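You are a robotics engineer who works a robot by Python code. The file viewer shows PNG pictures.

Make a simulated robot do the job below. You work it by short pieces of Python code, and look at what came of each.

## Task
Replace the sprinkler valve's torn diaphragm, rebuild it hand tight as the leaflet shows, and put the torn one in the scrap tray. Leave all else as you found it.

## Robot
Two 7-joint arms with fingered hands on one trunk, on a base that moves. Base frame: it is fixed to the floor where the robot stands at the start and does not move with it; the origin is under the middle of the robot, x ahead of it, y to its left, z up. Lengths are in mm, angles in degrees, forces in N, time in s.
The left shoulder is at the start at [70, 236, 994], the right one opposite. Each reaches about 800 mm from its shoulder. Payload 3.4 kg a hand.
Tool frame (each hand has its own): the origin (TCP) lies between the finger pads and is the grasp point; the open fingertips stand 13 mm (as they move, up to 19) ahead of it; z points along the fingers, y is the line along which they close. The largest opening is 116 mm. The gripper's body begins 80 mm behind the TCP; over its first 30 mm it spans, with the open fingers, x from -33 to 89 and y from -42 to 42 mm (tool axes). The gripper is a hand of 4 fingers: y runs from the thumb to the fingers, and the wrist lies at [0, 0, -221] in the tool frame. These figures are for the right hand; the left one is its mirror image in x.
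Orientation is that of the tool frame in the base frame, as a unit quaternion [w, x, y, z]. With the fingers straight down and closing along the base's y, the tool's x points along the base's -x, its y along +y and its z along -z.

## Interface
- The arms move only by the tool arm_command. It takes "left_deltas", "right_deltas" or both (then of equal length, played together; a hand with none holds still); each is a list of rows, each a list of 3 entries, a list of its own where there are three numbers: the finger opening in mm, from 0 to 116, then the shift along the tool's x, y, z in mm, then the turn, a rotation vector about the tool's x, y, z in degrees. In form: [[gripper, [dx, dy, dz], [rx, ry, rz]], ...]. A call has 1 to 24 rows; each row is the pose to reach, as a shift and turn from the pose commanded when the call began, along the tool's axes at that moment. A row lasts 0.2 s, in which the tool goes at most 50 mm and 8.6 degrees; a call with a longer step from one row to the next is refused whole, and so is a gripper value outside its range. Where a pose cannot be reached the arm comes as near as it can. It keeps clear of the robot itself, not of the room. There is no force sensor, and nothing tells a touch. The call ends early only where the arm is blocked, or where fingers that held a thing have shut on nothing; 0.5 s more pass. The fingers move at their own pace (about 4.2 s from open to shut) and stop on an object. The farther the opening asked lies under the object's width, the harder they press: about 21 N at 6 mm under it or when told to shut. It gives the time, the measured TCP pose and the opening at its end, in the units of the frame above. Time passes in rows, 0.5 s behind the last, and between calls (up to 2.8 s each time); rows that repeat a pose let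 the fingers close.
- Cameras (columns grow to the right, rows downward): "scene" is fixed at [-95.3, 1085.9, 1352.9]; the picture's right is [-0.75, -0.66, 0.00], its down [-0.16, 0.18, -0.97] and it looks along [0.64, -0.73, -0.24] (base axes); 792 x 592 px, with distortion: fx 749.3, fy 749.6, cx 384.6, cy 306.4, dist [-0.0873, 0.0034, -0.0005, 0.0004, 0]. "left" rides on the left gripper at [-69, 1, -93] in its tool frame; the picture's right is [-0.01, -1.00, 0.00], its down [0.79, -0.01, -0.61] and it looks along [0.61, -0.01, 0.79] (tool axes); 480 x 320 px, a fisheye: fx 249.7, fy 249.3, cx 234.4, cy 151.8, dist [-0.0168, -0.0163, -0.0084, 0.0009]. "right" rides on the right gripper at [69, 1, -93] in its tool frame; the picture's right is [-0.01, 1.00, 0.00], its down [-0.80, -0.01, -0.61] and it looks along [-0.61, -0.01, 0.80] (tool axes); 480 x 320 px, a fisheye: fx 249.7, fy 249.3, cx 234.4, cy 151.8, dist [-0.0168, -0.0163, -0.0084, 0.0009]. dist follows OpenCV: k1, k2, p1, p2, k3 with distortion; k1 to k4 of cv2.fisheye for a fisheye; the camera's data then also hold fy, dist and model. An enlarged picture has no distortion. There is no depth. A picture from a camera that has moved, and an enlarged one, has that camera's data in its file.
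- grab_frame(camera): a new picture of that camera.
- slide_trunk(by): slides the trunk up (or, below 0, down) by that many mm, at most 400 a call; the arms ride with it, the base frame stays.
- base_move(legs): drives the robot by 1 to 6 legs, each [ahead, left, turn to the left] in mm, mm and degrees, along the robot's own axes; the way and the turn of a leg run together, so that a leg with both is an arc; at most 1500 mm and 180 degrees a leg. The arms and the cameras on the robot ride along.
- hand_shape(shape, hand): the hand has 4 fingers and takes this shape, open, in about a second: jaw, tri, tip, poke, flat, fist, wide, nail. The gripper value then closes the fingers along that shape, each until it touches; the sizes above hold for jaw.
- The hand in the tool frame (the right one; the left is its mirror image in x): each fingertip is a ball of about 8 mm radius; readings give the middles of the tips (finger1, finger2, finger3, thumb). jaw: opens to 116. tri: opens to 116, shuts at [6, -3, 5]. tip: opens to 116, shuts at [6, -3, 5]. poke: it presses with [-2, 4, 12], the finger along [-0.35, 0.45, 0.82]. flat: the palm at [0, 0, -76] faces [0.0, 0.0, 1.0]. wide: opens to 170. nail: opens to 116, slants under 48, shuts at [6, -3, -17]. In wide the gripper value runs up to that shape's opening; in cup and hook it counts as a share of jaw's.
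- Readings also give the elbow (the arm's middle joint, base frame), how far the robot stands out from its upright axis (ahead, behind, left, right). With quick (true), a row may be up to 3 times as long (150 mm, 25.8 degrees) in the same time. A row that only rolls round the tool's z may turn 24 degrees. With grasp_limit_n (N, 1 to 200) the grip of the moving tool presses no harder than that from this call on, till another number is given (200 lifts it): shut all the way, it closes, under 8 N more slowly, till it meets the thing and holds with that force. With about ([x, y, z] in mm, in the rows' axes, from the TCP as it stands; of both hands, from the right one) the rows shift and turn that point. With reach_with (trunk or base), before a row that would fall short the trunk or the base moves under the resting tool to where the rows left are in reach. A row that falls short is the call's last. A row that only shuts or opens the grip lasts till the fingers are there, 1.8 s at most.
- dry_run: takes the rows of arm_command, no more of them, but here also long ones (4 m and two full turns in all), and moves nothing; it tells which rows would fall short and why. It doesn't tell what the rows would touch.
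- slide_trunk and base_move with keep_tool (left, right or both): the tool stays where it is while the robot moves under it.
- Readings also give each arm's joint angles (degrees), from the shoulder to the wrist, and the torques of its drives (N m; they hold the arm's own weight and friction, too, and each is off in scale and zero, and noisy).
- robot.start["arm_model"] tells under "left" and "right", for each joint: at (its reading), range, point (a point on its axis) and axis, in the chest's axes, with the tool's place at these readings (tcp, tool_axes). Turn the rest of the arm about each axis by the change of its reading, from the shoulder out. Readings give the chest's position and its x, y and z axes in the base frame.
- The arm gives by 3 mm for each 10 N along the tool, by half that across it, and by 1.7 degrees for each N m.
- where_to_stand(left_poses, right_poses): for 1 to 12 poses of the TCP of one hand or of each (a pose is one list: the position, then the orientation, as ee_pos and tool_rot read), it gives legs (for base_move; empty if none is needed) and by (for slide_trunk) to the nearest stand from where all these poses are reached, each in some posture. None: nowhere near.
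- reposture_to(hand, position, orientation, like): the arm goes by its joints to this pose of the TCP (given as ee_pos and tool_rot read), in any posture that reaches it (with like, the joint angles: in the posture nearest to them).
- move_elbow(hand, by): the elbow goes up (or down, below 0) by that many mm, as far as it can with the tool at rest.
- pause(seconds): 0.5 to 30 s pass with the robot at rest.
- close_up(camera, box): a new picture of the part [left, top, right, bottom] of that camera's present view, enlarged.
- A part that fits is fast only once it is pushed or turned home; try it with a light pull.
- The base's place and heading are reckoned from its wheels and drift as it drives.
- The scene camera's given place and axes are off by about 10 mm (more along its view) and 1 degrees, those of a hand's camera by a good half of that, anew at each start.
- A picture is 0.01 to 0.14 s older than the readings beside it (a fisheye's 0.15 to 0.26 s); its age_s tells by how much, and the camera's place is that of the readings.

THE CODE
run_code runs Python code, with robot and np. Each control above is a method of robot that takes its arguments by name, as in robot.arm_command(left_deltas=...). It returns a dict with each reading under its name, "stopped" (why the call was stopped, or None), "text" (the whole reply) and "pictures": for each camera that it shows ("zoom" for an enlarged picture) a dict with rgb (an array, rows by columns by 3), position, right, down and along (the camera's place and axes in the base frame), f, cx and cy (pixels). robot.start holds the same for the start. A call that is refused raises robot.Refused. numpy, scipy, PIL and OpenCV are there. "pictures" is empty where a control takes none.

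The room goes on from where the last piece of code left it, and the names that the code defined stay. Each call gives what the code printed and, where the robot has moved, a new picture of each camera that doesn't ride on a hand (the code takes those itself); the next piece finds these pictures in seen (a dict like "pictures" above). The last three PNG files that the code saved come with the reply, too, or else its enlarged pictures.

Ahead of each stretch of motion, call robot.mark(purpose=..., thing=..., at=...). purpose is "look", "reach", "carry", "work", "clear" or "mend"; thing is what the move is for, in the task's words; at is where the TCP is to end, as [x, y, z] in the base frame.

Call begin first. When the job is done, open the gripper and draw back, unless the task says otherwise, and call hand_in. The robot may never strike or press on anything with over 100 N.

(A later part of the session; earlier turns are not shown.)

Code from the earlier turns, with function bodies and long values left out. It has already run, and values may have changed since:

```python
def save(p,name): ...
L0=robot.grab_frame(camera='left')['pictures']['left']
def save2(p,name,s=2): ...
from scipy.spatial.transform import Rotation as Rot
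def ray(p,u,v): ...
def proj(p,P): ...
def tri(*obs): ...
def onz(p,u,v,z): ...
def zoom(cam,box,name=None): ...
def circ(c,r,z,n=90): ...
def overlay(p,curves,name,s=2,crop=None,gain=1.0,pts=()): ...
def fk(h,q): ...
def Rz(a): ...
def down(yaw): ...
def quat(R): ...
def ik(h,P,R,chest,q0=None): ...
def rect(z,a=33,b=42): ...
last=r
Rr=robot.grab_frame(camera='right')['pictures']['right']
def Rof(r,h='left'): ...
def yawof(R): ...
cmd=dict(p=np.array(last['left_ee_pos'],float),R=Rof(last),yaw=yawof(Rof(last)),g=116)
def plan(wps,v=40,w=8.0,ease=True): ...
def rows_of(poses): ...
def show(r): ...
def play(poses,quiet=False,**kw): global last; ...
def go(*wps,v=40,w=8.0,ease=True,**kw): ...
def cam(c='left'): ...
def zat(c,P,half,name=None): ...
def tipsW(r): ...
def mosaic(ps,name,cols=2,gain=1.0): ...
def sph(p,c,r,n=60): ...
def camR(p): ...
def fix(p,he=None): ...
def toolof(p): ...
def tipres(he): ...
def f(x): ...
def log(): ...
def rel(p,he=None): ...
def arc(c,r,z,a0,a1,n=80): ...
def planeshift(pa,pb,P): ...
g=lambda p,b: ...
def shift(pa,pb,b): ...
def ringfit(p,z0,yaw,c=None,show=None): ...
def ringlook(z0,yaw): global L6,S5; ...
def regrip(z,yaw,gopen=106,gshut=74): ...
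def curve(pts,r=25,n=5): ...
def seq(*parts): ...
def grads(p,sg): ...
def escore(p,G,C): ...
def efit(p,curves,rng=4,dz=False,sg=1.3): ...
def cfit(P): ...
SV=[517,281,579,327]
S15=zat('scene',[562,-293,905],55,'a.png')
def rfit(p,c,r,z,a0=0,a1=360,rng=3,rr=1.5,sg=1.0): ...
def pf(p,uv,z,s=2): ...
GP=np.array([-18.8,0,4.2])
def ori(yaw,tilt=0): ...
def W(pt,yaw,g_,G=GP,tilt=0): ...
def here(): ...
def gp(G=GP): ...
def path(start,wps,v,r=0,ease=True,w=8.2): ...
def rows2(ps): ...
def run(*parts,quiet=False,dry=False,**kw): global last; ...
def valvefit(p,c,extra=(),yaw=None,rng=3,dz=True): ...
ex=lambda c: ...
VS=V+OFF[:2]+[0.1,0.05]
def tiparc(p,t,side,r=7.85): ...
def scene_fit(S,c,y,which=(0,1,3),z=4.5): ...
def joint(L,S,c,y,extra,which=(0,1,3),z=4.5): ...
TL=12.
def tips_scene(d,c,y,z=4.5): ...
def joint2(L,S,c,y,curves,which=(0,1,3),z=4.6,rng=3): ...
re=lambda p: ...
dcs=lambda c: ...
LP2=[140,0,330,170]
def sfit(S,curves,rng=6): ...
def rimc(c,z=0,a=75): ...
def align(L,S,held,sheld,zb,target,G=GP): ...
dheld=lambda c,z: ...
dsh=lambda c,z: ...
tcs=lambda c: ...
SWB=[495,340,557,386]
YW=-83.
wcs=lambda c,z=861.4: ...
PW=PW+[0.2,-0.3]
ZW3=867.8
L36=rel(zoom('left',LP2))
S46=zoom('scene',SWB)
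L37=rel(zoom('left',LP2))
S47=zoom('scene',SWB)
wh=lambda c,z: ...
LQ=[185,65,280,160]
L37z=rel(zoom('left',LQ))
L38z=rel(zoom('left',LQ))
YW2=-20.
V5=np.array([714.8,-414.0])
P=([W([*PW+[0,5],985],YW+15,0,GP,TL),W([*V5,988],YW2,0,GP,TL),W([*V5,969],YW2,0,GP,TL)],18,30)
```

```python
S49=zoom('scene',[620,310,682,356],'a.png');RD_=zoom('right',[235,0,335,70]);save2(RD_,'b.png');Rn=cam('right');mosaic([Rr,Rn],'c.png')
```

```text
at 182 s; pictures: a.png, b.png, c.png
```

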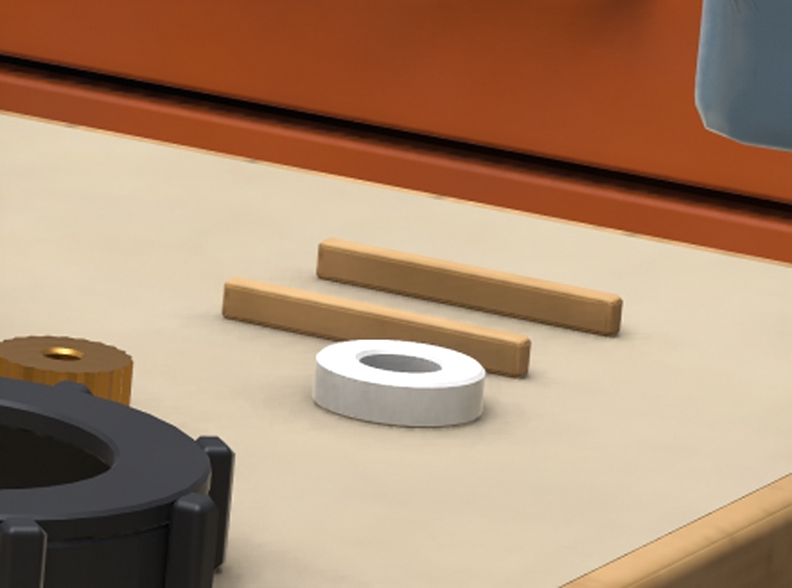

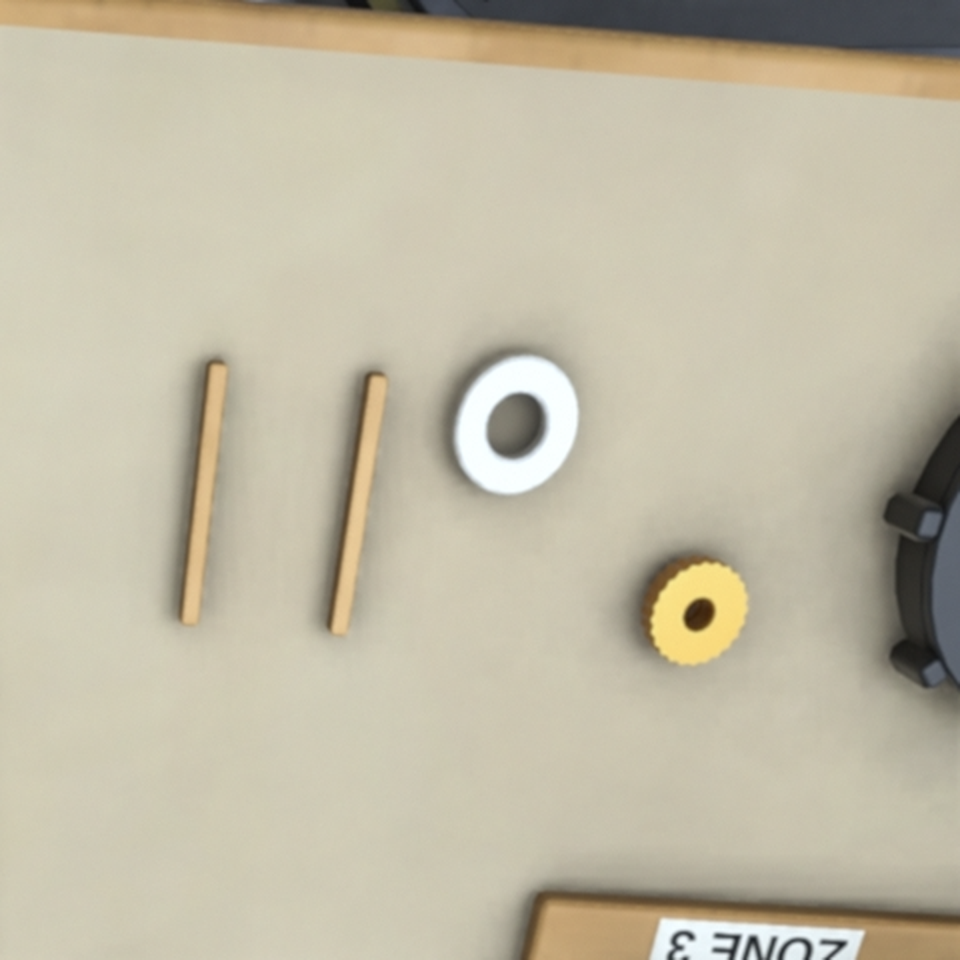

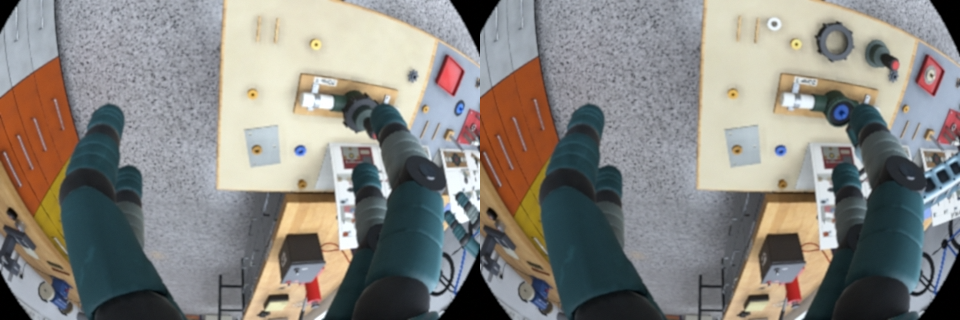

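```python
def resync(off=(-2.5,2.5,1.0)):
    p=cam();P,R=toolof(p);R=Rot.from_matrix([R,Rof(last)]).mean().as_matrix();print(P,last['left_ee_pos'])
    y=np.degrees(np.arctan2(-R[0,1],R[1,1]));y+=360*round((cmd['yaw']-y)/360);t=np.degrees(np.arcsin(R[2,0]))
    cmd.update(p=(P+np.array(last['left_ee_pos']))/2-off,R=R,yaw=y,tilt=t);print(cmd['p'],y,t,Rot.from_matrix(R.T@ori(y,t)).as_rotvec(degrees=True).round(2).tolist())
resync()
WS=onz(S49,400,362.5,870.4);print(WS,onz(RD_,258,212,870.4),tri((S49,400,362.5),(RD_,258,212)))
print('nut',onz(RD_,349,306,876),'stick',onz(RD_,188,187,869),onz(RD_,169,316,869))
print('ref: old washer place by right cam [682,-235.9] -> cmd [685.2,-246]')
PW=onz(RD_,258,212,870.4)[:2]+[3,-8];YN=-55.
run(([W([*PW,960],YN,0,GP,0),W([*PW,865],YN,0,GP,0)],25,30),dry=True)
```

```text
[ 693.3 -394.2  995.5] [693.1, -393.2, 997.0]
[ 695.7 -396.2  995.2] -23.432998169748583 11.872383771682303 [-0.06, -0.0, -0.01]
[ 523.9 -575.2  870.4] [ 528.7 -577.1  870.4] (array([ 526.9, -577.6,  869.9]), [2.0, 2.0])
nut [ 571.4 -523.6  876. ] stick [ 517.8 -613.4  869. ] [ 577.2 -616.6  869. ]
ref: old washer place by right cam [682,-235.9] -> cmd [685.2,-246]
15 left hand would fall short: row 9, 10, 11, 12, 13, 14, 15 (row 9: joint 2 at its end (1 is at the shoulder); short by 22.0 mm and 3.0 degrees; no clear posture reaches the last pose from here; it does with the base -71.0 mm ahead and -71.0 to the left; it does with the tool turned by [-15.0, 3.0, 0.0] degrees about the base axes; with reach_with the robot looks for a place from which the rows are in reach)
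left fingertips at the last pose, as now bent (base frame): [[534.0, -578.0, 866.0], [512.0, -547.0, 865.0], [502.0, -554.0, 865.0], [525.0, -585.0, 866.0]]
at 182 s; pictures: scene
```

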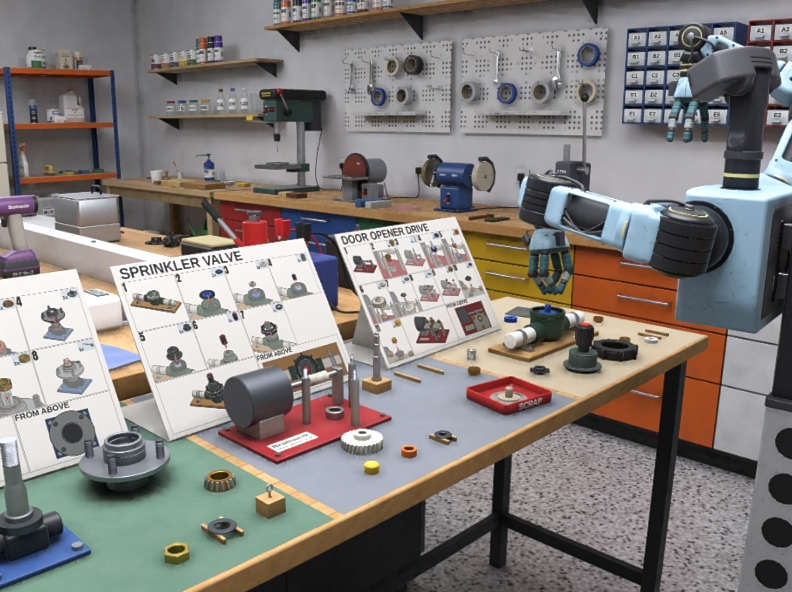

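```python
for z in (150,250):print(z,onz(L0,178,82,z),onz(L0,281,82,z),onz(L0,230,50,z))
ch=np.array([247-25,-329-90,1174.]);q0=np.array(last['left_joint angles'])
for P,y in [([520,-567,865],-55),([520,-567,960],-55),([700,-400,955],-55),([775,-215,880],75),([565,-297,890],40),([553,-432,880],176),([713,-413,951],176),([713,-413,1080],176)]:
    print(P,*ik('left',np.array(P),down(y),ch,np.r_[q0[:6],np.clip(y-10,-160,160)]))
print(robot.where_to_stand(left_poses=[[520,-567,865,*quat(down(-55))],[700,-400,955,*quat(down(-55))],[775,-215,880,*quat(down(0))],[565,-297,890,*quat(down(40))],[713,-413,1080,*quat(down(130))]])['text'])
```

```text
150 [ 72.9 229.1 150. ] [  74.4 -237.7  150. ] [218.7  -7.5 150. ]
250 [111.7 205.  250. ] [ 113.  -217.5  250. ] [243.6  -9.1 250. ]
[520, -567, 865] [  82.8  -12.3 -100.2   87.5  -96.7   81.1  -44.1] 0.0 [ 548.8 -267.7 1136.4]
[520, -567, 960] [102.1 -12.1 -97.2  90.1 -77.9  80.5 -44.6] 0.0 [ 546.7 -266.5 1225.6]
[700, -400, 955] [  99.8   16.  -102.    85.1  -79.7   81.8  -77.7] 0.0 [ 557.9 -133.  1214.4]
[775, -215, 880] [ 86.2  35.8 -97.4  75.7 -90.6  80.   25.1] 0.0 [ 527.9  -44.5 1154.4]
[565, -297, 890] [  89.3   46.1 -102.1  128.3  -98.2   80.5   33. ] 0.0 [ 500.1   -4.  1165.4]
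[553, -432, 880] [ 128.1   -5.6 -133.3  112.3  -56.7   39.5  172. ] 0.0 [ 514.7 -229.  1325.6]
[713, -413, 951] [  98.4   12.2 -101.5   79.1  -80.    82.3  151.3] 0.0 [ 561.4 -151.  1208.4]
[713, -413, 1080] [ 115.4    9.9 -102.5   72.9  -63.8   90.4  146.3] 0.0 [ 540.5 -162.2 1286.5]
legs: [[0.0, -150.0, 0.0]]
by: 0.0
at 182 s; pictures: scene
```

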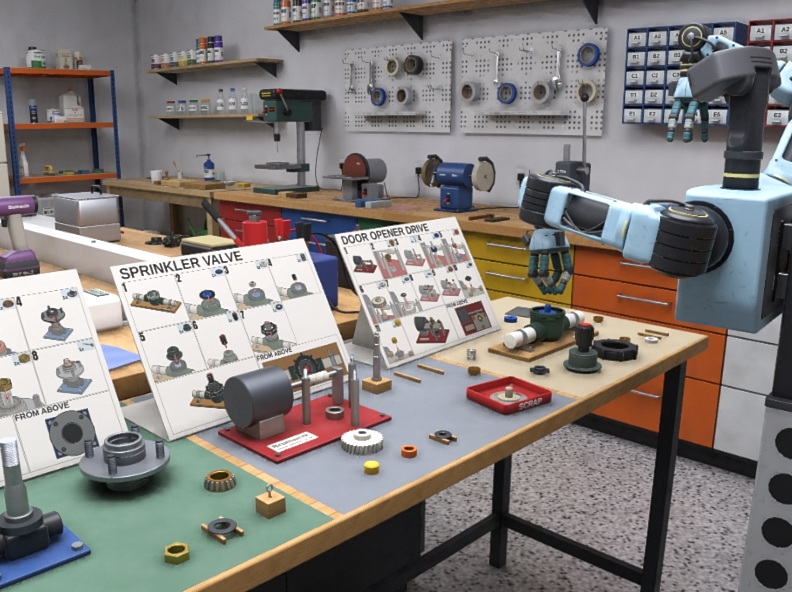

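```python
robot.mark(purpose='mend',thing='valve washer',at=[520,-568,865])
r=robot.base_move(legs=[[-25,-90,0]]);last=r;print(r['stopped'],r['robot x, y, heading'])
r=robot.hand_shape(shape='nail',hand='left');last=r;cmd['g']=116;print(r['left_gripper_width'])
resync()
run(([W([*PW+[10,10],965],YN,42,GP,0),W([*PW,900],YN,42,GP,0)],22,30))
L40=rel(zoom('left',[120,0,350,200]));SWC=[615,292,689,347];S50=zoom('scene',SWC,'b.png');overlay(L40,[circ(PW,15,868.5)],'a.png')
```

```text
None [219.1, -417.4, 0.0]
114.9
[ 668.2 -484.6  995.8] [668.5, -485.8, 996.0]
[ 670.9 -487.7  994.9] -23.788152631743454 11.759421617838045 [-0.08, -0.0, -0.02]
t 187.3 stopped None pos [518.0, -564.7, 903.4] cmd [ 520.9 -569.7  904.2] yaw -55.0 (cmd -55.0) tilt [0.0, 0.26] w 42.3
 tips [[-19.7, 27.7, -14.8], [18.7, 27.0, -15.0], [19.1, -27.3, -14.8], [-19.4, -27.3, -15.6]] 
 q [94.5, -12.6, -101.4, 90.4, -85.6, 77.8, -43.0] tq [10.91, 0.74, 8.3, -0.78, -0.08, -0.17, 0.04]
at 187 s; pictures: scene, b.png, a.png
```

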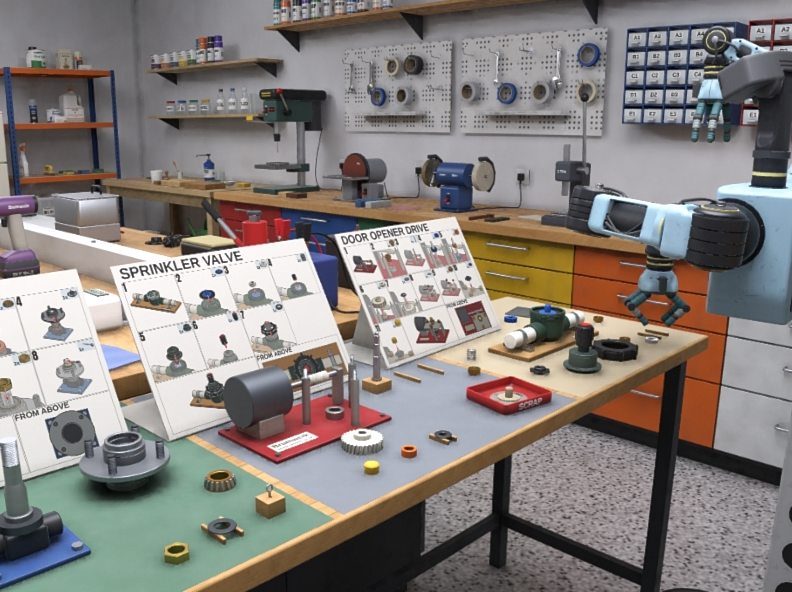

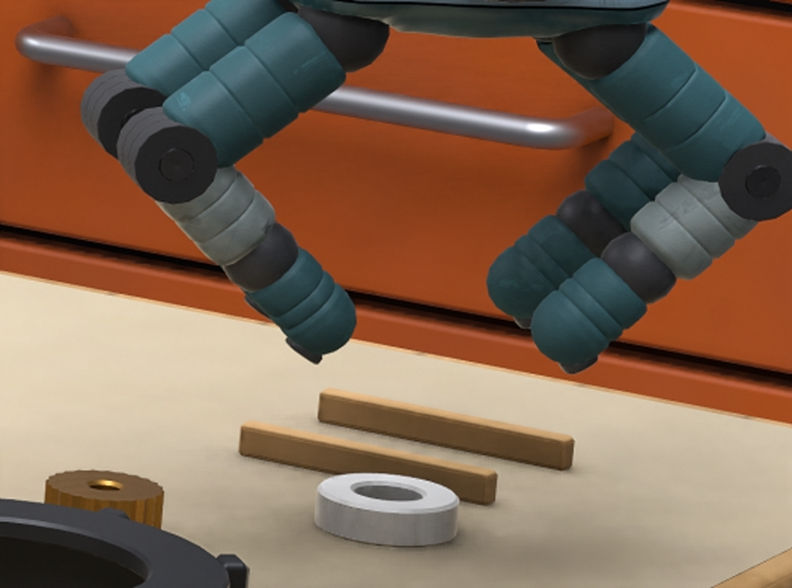

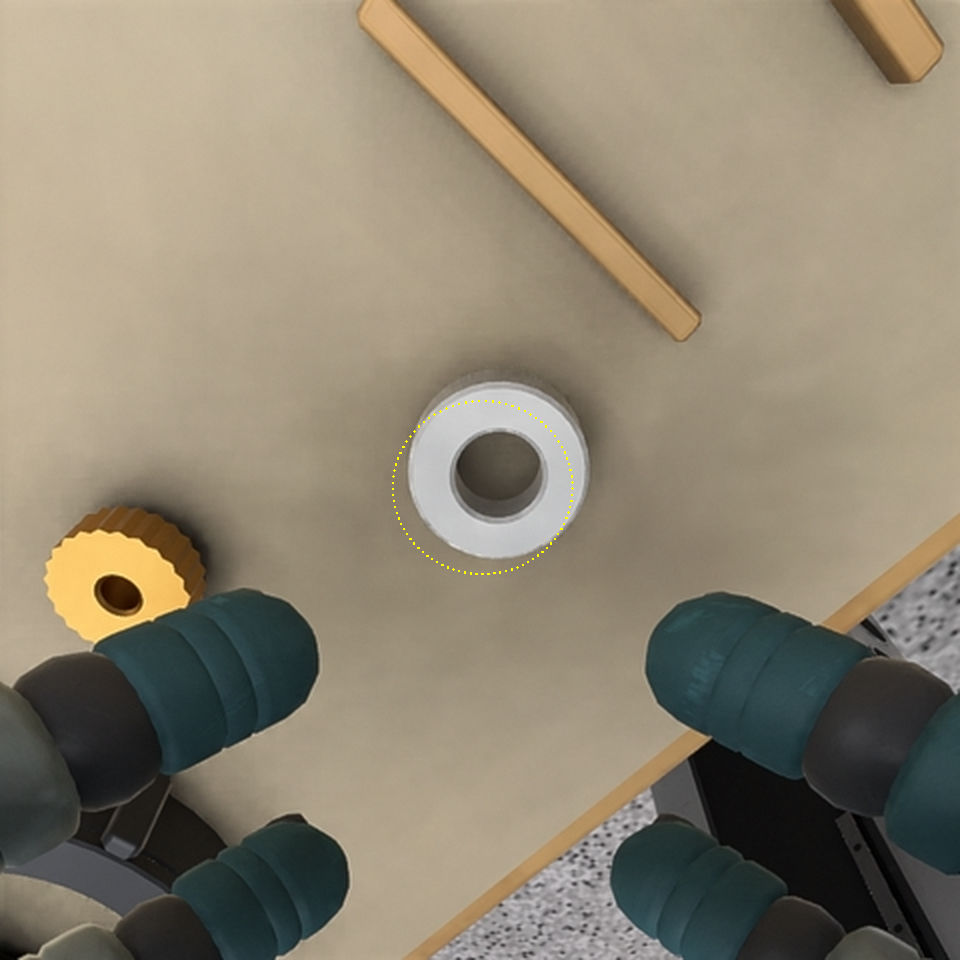

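```python
S51=zoom('scene',[634,312,676,344],'a.png');print(S51['f']/1760)
d=efit(L40,wcs(PW),rng=6,dz=True);print(d.round(2).tolist(),PW+d[:2])
zt=861.4+d[2];print('nut',onz(L40,59,297,zt+14),'stick',onz(L40,345,165,zt+8),onz(L40,185,5,zt+8))
```

```text
6.2189772727272725
[-0.93, -3.14, -3.67] [ 530.8 -588.2]
nut [ 574.3 -533.4  871.7] stick [ 520.1 -623.3  865.7] [ 578.6 -627.1  865.7]
at 187 s; pictures: a.png
```

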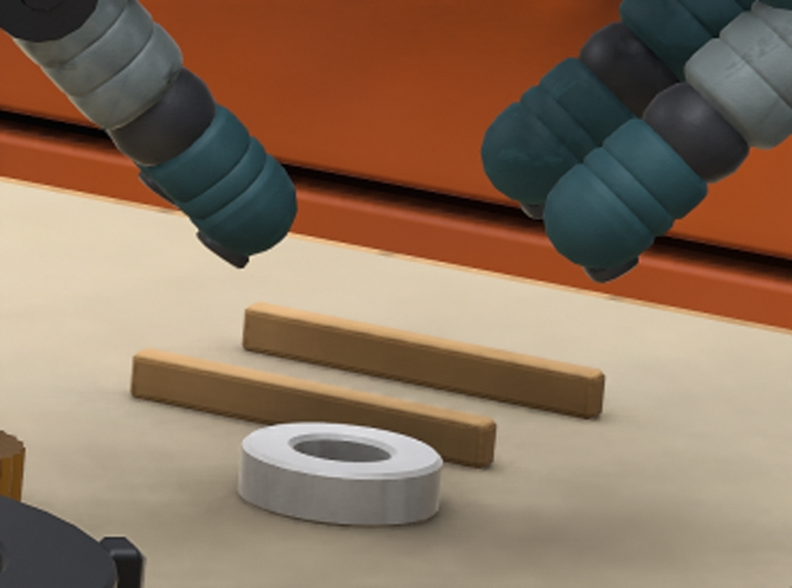

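```python
PW=PW+d[:2];ZTW=zt
r=robot.hand_shape(shape='flat',hand='left');last=r;cmd['g']=116;show(r)
S52=zoom('scene',SWC,'a.png')
```

```text
t 188.2 stopped None pos [517.8, -564.7, 903.3] cmd [ 520.9 -569.7  904.2] yaw -55.0 (cmd -55.0) tilt [0.0, 0.26] w 0.0
 tips [[-19.0, 30.8, 15.3], [19.0, 11.8, 13.0], [19.4, -11.9, 13.0], [-20.0, 20.8, 2.0]] 
 q [94.5, -12.5, -101.4, 90.4, -85.7, 77.7, -42.9] tq [11.58, 1.07, 8.58, -0.88, -0.03, 0.0, 0.02]
at 188 s; pictures: scene, a.png
```

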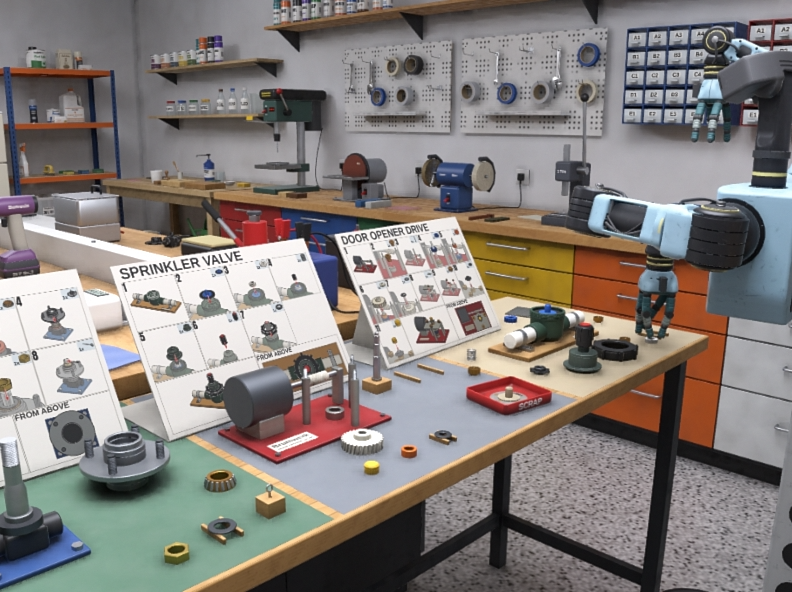

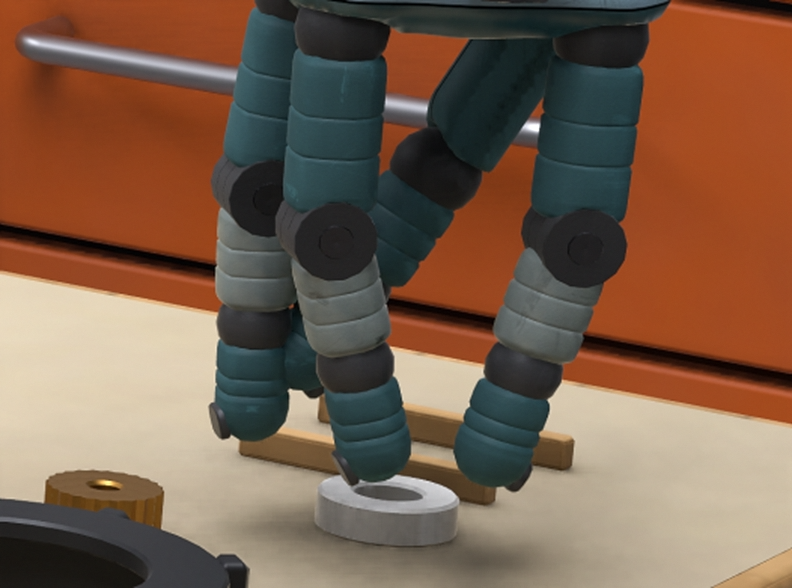

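```python
r=robot.hand_shape(shape='jaw',hand='left');last=r;cmd['g']=116
run(([W([*PW,890],YN,38,GP,0)],1.4,0,False),([W([*PW,ZTW+13],YN,38,GP,0)],5))
SWD=[630,322,672,353]
L41=rel(zoom('left',LP2));S53=zoom('scene',SWD);SREF=np.r_[WS[:2],0]
def scene_fit(S,c,y,which=(0,1,3),z=4.5):
    T=tips_scene(np.zeros(3),c,y,z);d=T[0]-S['position'];d/=np.linalg.norm(d);a=np.cross(d,[0,0,1.]);a/=np.linalg.norm(a);b=np.cross(d,a)
    sg=np.sign(cmd['R'][:,1]@a);cs=[tiparc(S,T[i],-sg if i<2 else sg) for i in which];return sfit(S,cs,rng=7)
d=joint2(L41,S53,PW,27.2,wcs(PW),which=(1,2,3),z=4.6,rng=4);print(efit(L41,wcs(PW+d[:2],861.4+d[2]),rng=2,dz=True).round(2).tolist())
```

```text
t 192.4 stopped None pos [516.0, -570.8, 876.9] cmd [ 520.  -572.8  874.9] yaw -55.0 (cmd -55.0) tilt [0.0, 0.26] w 38.3
 tips [[-18.9, 26.3, 5.9], [18.5, 27.4, 4.4], [19.0, -27.1, 5.8], [-18.5, -28.1, 5.5]] 
 q [91.9, -14.1, -104.5, 88.4, -87.7, 75.3, -43.1] tq [10.65, 0.62, 8.35, -0.63, -0.09, -0.2, 0.04]
hand cam d [0.23, 1.03, -2.85] dz -2.92 scene right: seen 0.44, expected 0.58
[0.03, -0.06, 0.22]
at 192 s; pictures: scene, a.png, b.png
```

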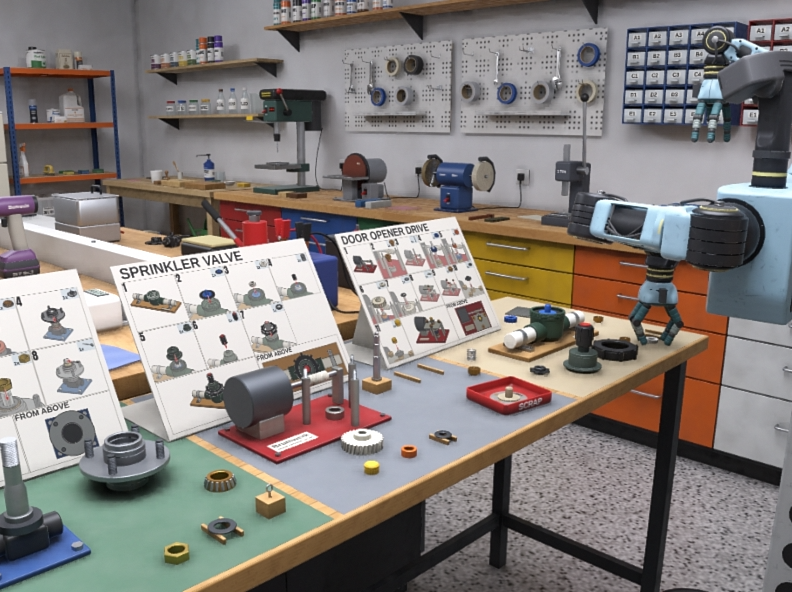

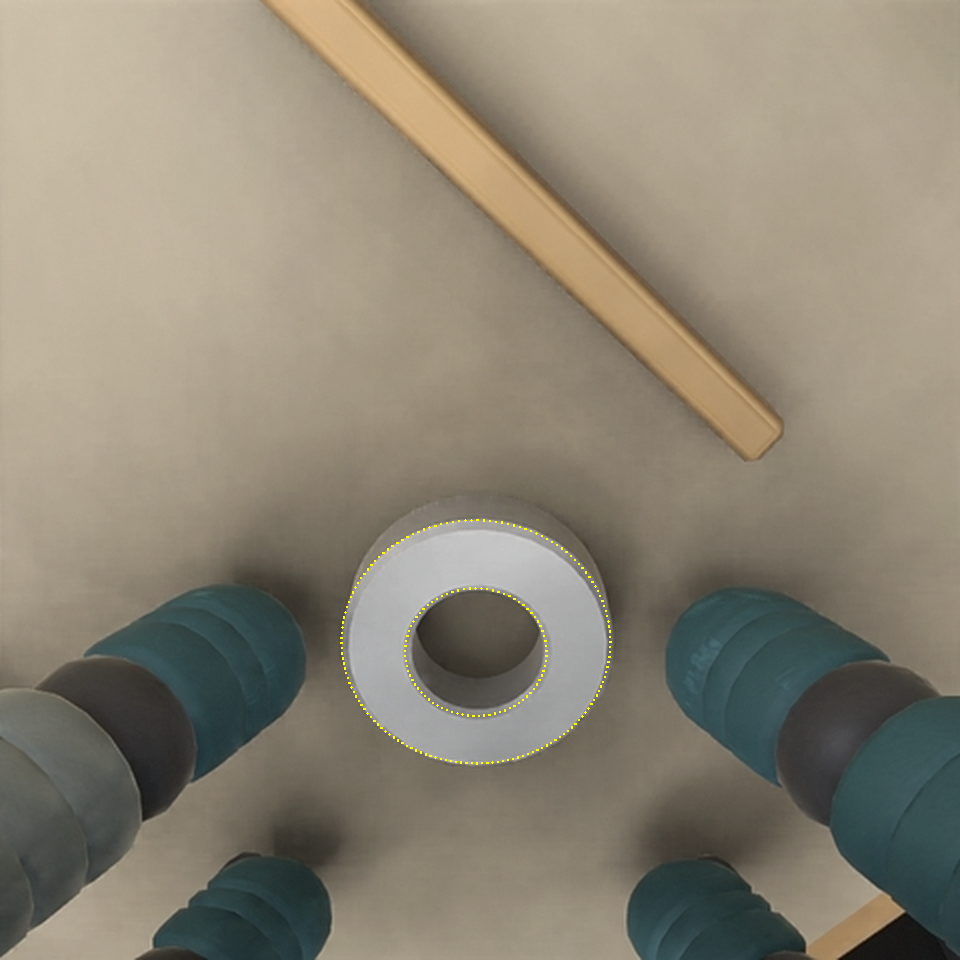

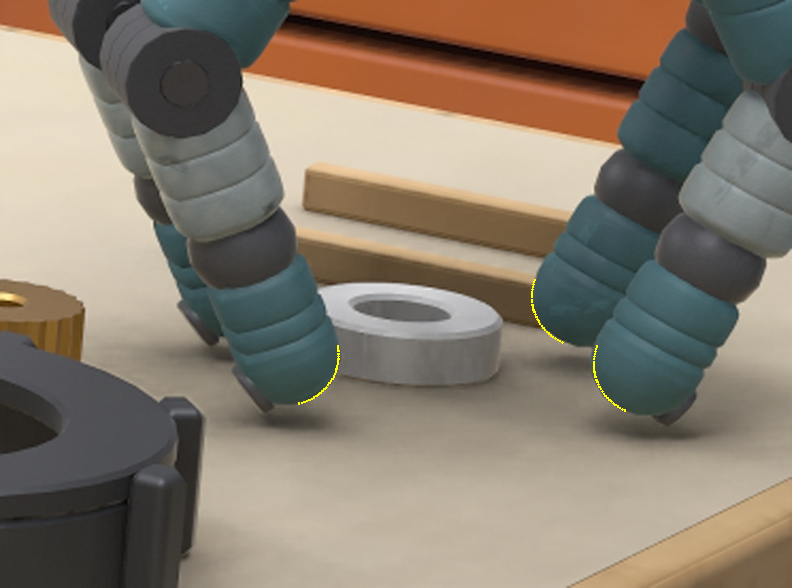

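```python
PW=PW+d[:2];ZTW=858.55;ZW4=ZTW+7.6
run(([W([*PW,ZTW+11],YN,33,GP,0)],2),([W([*PW,ZW4],YN,33,GP,0)],1.8,0,False),([W([*PW,ZW4],YN,0,GP,0)],2),grasp_limit_n=5)
LQ=[180,62,285,167]
def hfit(S,cw,zw,which=3):
    """height of a fingertip's centre over the washer's top, from the scene picture"""
    x,a,b,sc=sfit(S,[arc(cw,15,zw+8.2,120,260),arc(cw,15,zw+.6,130,200),circ(cw,7.9,zw+9)],rng=5)
    C=np.r_[cw,zw+9]+x[0]*a+x[1]*b;t=C+cmd['R'][:,1]*-20.5
    x2,a,b,st=sfit(S,[tiparc(S,t,-np.sign(-cmd['R'][:,1]@a))[:14],sph(S,t,7.85,120)[45:75]],rng=4)
    return sc+[sph(S,t,7.85)]
L42=rel(zoom('left',LQ));S54=zoom('scene',SWD);overlay(S54,hfit(S54,WS[:2],861.4),'b.png',gain=1.3);save2(L42,'a.png');print(efit(L42,wh(PW,ZW4-9)).round(2).tolist())
```

```text
t 194.7 stopped None pos [518.1, -567.8, 873.5] cmd [ 520.2 -571.8  870.4] yaw -55.0 (cmd -55.0) tilt [0.05, 0.1] w 20.5
 tips [[-19.4, 19.1, 3.9], [18.9, 5.4, 4.0], [19.2, -5.3, 4.5], [-18.6, -23.4, 3.1]] 
 q [91.6, -13.9, -104.8, 88.5, -88.0, 74.9, -43.1] tq [9.51, 0.23, 6.28, -0.55, 0.01, -0.32, 0.03]
[-0.69, -1.45, 0.0]
at 195 s; pictures: scene, b.png, a.png
```

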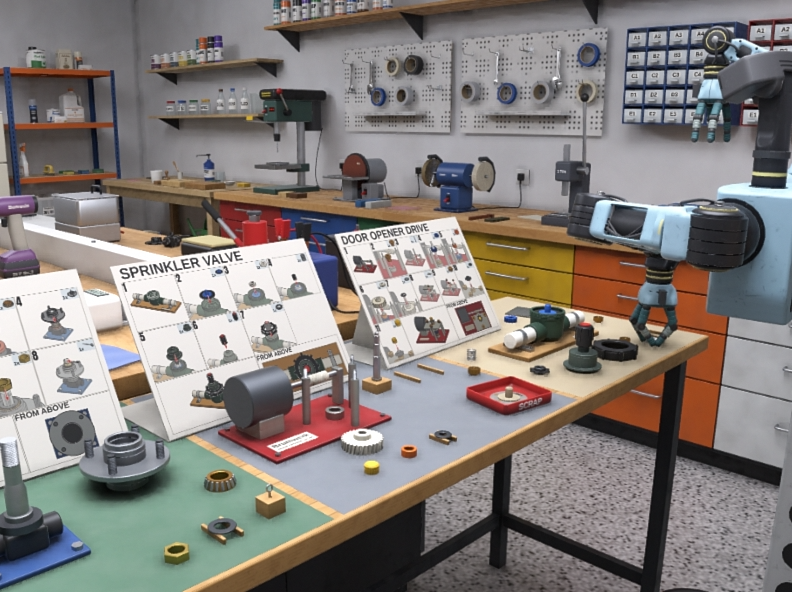

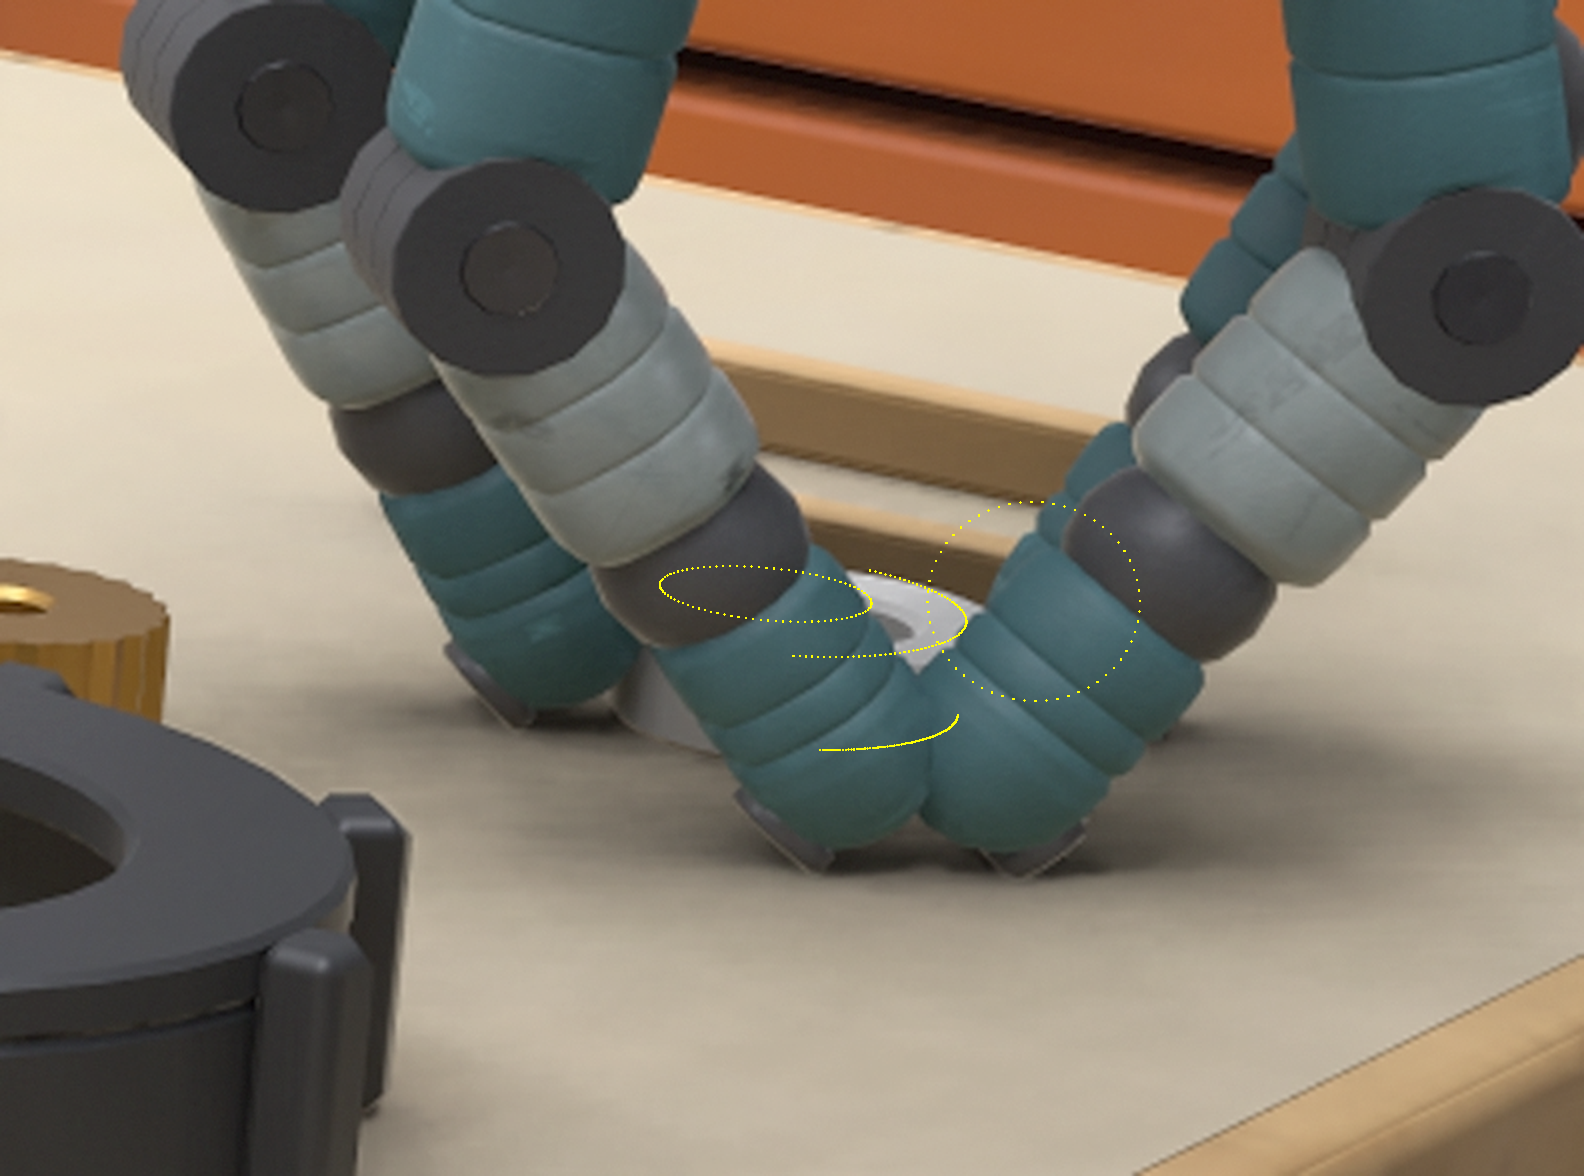

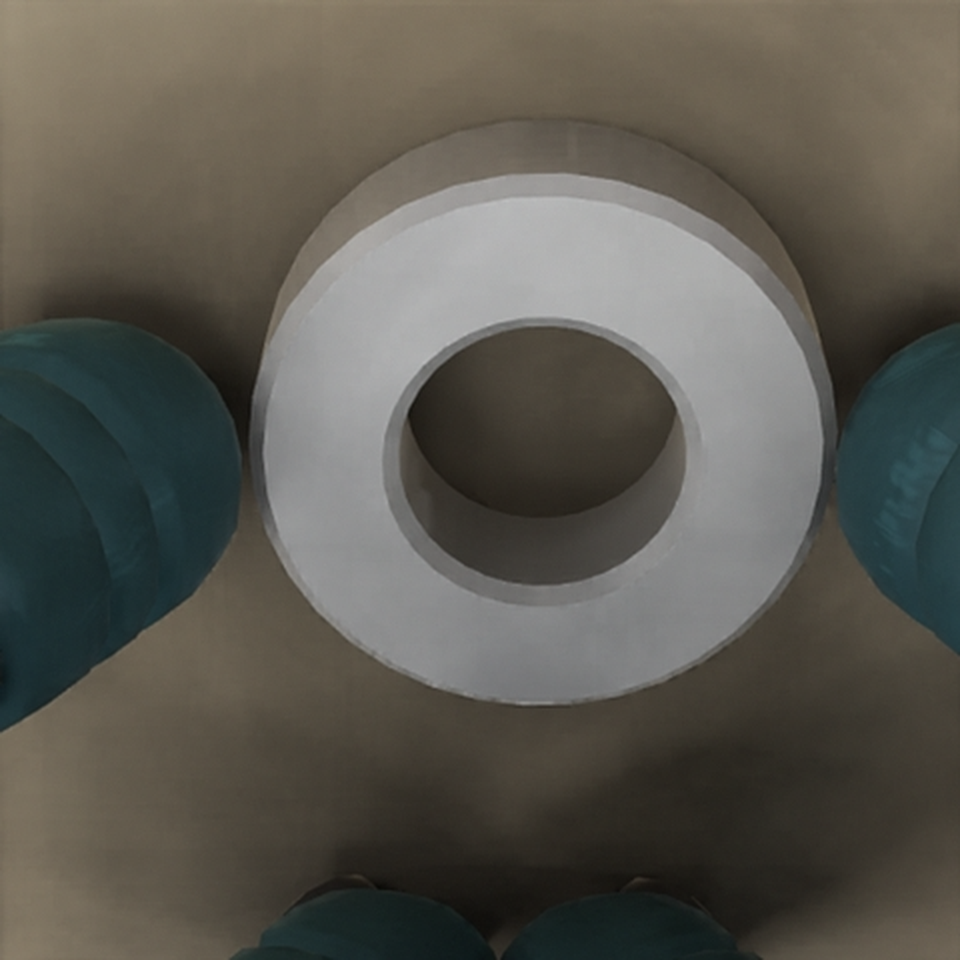

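```python
L42=rel(zoom('left',LQ));S54=zoom('scene',SWD);print(efit(L42,wh(PW,ZW4-9)).round(2).tolist())
run(([W([*PW,ZW4+.3],YN,0,GP,0)],.15,0,False),([W([*PW,ZW4+9],YN,0,GP,0)],4))
L43=rel(zoom('left',LQ));S55=zoom('scene',SWD);print(efit(L43,wh(PW,ZW4)).round(2).tolist(),efit(L43,wh(PW,ZW4),dz=True).round(2).tolist())
mosaic([L42,L43,L38z],'a.png',cols=3,gain=1.3);overlay(S55,[],'b.png',gain=1.4)
```

```text
[-0.69, -1.45, 0.0]
t 196.3 stopped None pos [515.7, -568.9, 879.8] cmd [ 520.2 -571.8  879.4] yaw -55.0 (cmd -55.0) tilt [0.05, 0.1] w 20.5
 tips [[-19.4, 19.1, 3.9], [18.9, 5.4, 4.0], [19.2, -5.3, 4.5], [-19.7, -22.6, 4.3]] 
 q [92.3, -13.6, -104.1, 89.2, -87.6, 75.4, -42.8] tq [11.6, 0.24, 8.76, -0.55, 0.08, 0.0, 0.01]
[-0.71, -0.86, 0.0] [-0.47, -1.68, 1.61]
at 196 s; pictures: scene, a.png, b.png
```

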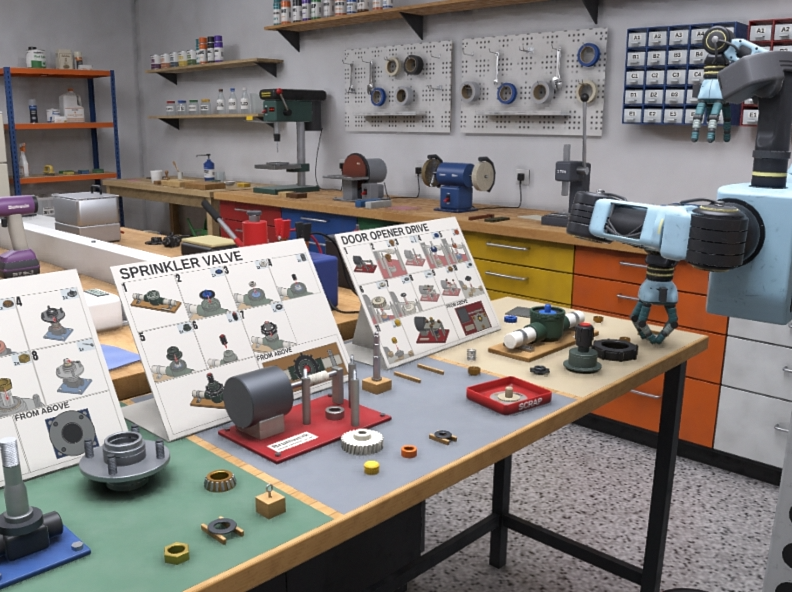

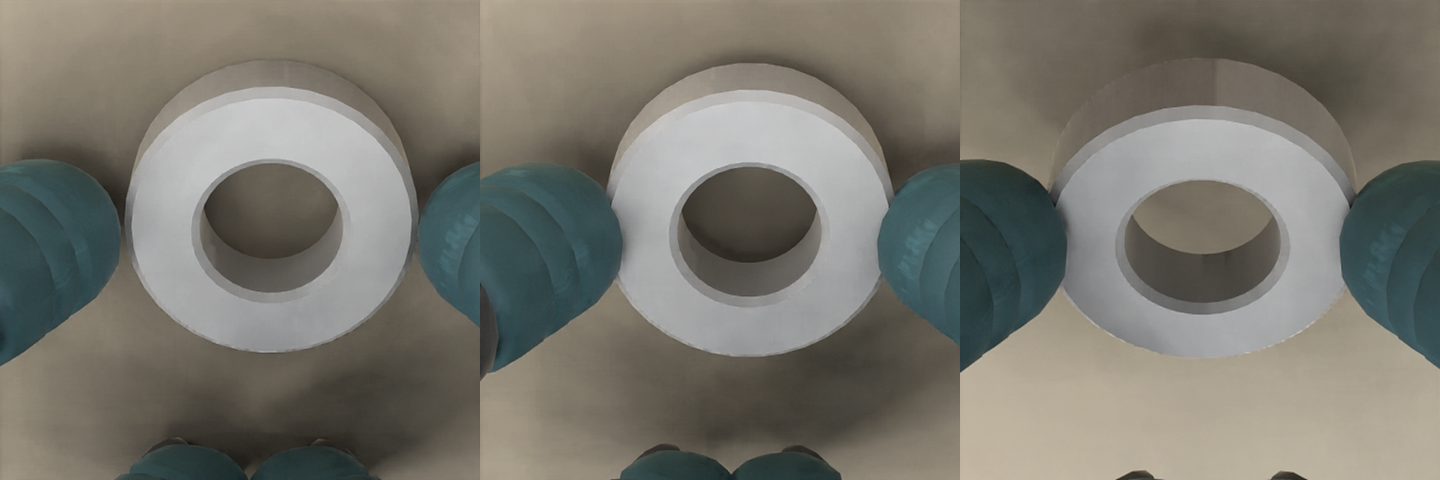

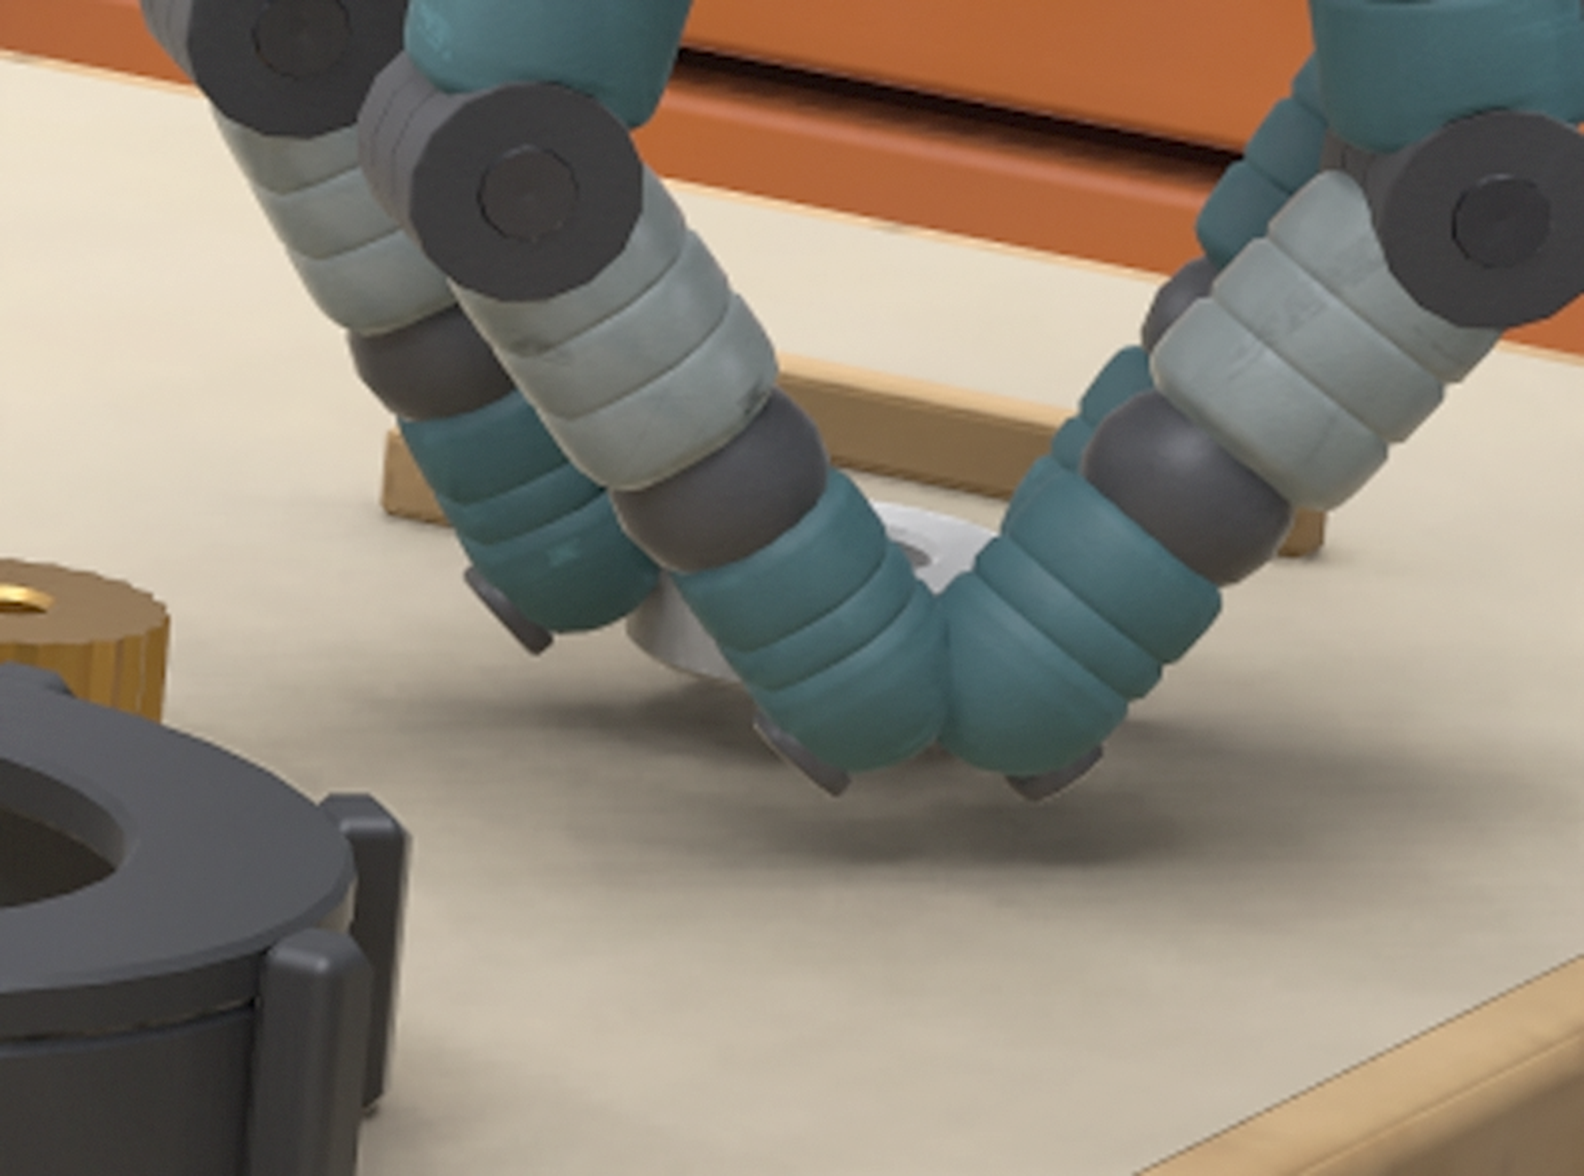

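```python
RS0=np.array([549.,-425.]);x,a,b,sc=sfit(S15,[arc(RS0,30.8,883.1,-150,-10),arc(RS0,30.8,883.1,60,200)],rng=5)
RS=onz(S15,*proj(S15,np.r_[RS0,883.1]+x[0]*a+x[1]*b)[0],883.1)[:2];RC_=RS-WS[:2]+PW;print(RS,RC_)
YR=-27.;INH=Rz(YR-YN)[:2,:2]@[-0.7,-1.2]
PP=RC_+38.3*np.array([np.cos(np.radians(-117)),np.sin(np.radians(-117))])-INH
run(([W([*PW,ZTW+38],YN,0,GP,0),W([*PP,ZTW+37],YR,0,GP,0)],11,9))
L44=rel(zoom('left',[100,0,370,240]));L44z=rel(zoom('left',LQ));SRB=[590,315,664,370];S56=zoom('scene',SRB,'b.png')
overlay(L44,[circ(RC_,45.9,ZTW+21.7),circ(RC_,30.9,ZTW+21.7)],'a.png',gain=1.4);mosaic([L43,L44z],'c.png',gain=1.3)
```

```text
[ 551.1 -427.9] [ 558.2 -440. ]
t 199.5 stopped None pos [521.8, -460.3, 899.9] cmd [ 524.1 -464.2  899.8] yaw -27.0 (cmd -27.0) tilt [0.03, 0.11] w 20.5
 tips [[-19.4, 19.1, 3.9], [18.9, 5.4, 4.0], [19.2, -5.3, 4.5], [-19.7, -22.6, 4.3]] 
 q [97.5, 8.5, -104.7, 113.7, -88.5, 74.7, -12.9] tq [11.94, 0.04, 8.06, -0.55, -0.06, 0.06, -0.02]
at 199 s; pictures: scene, b.png, a.png, c.png
```

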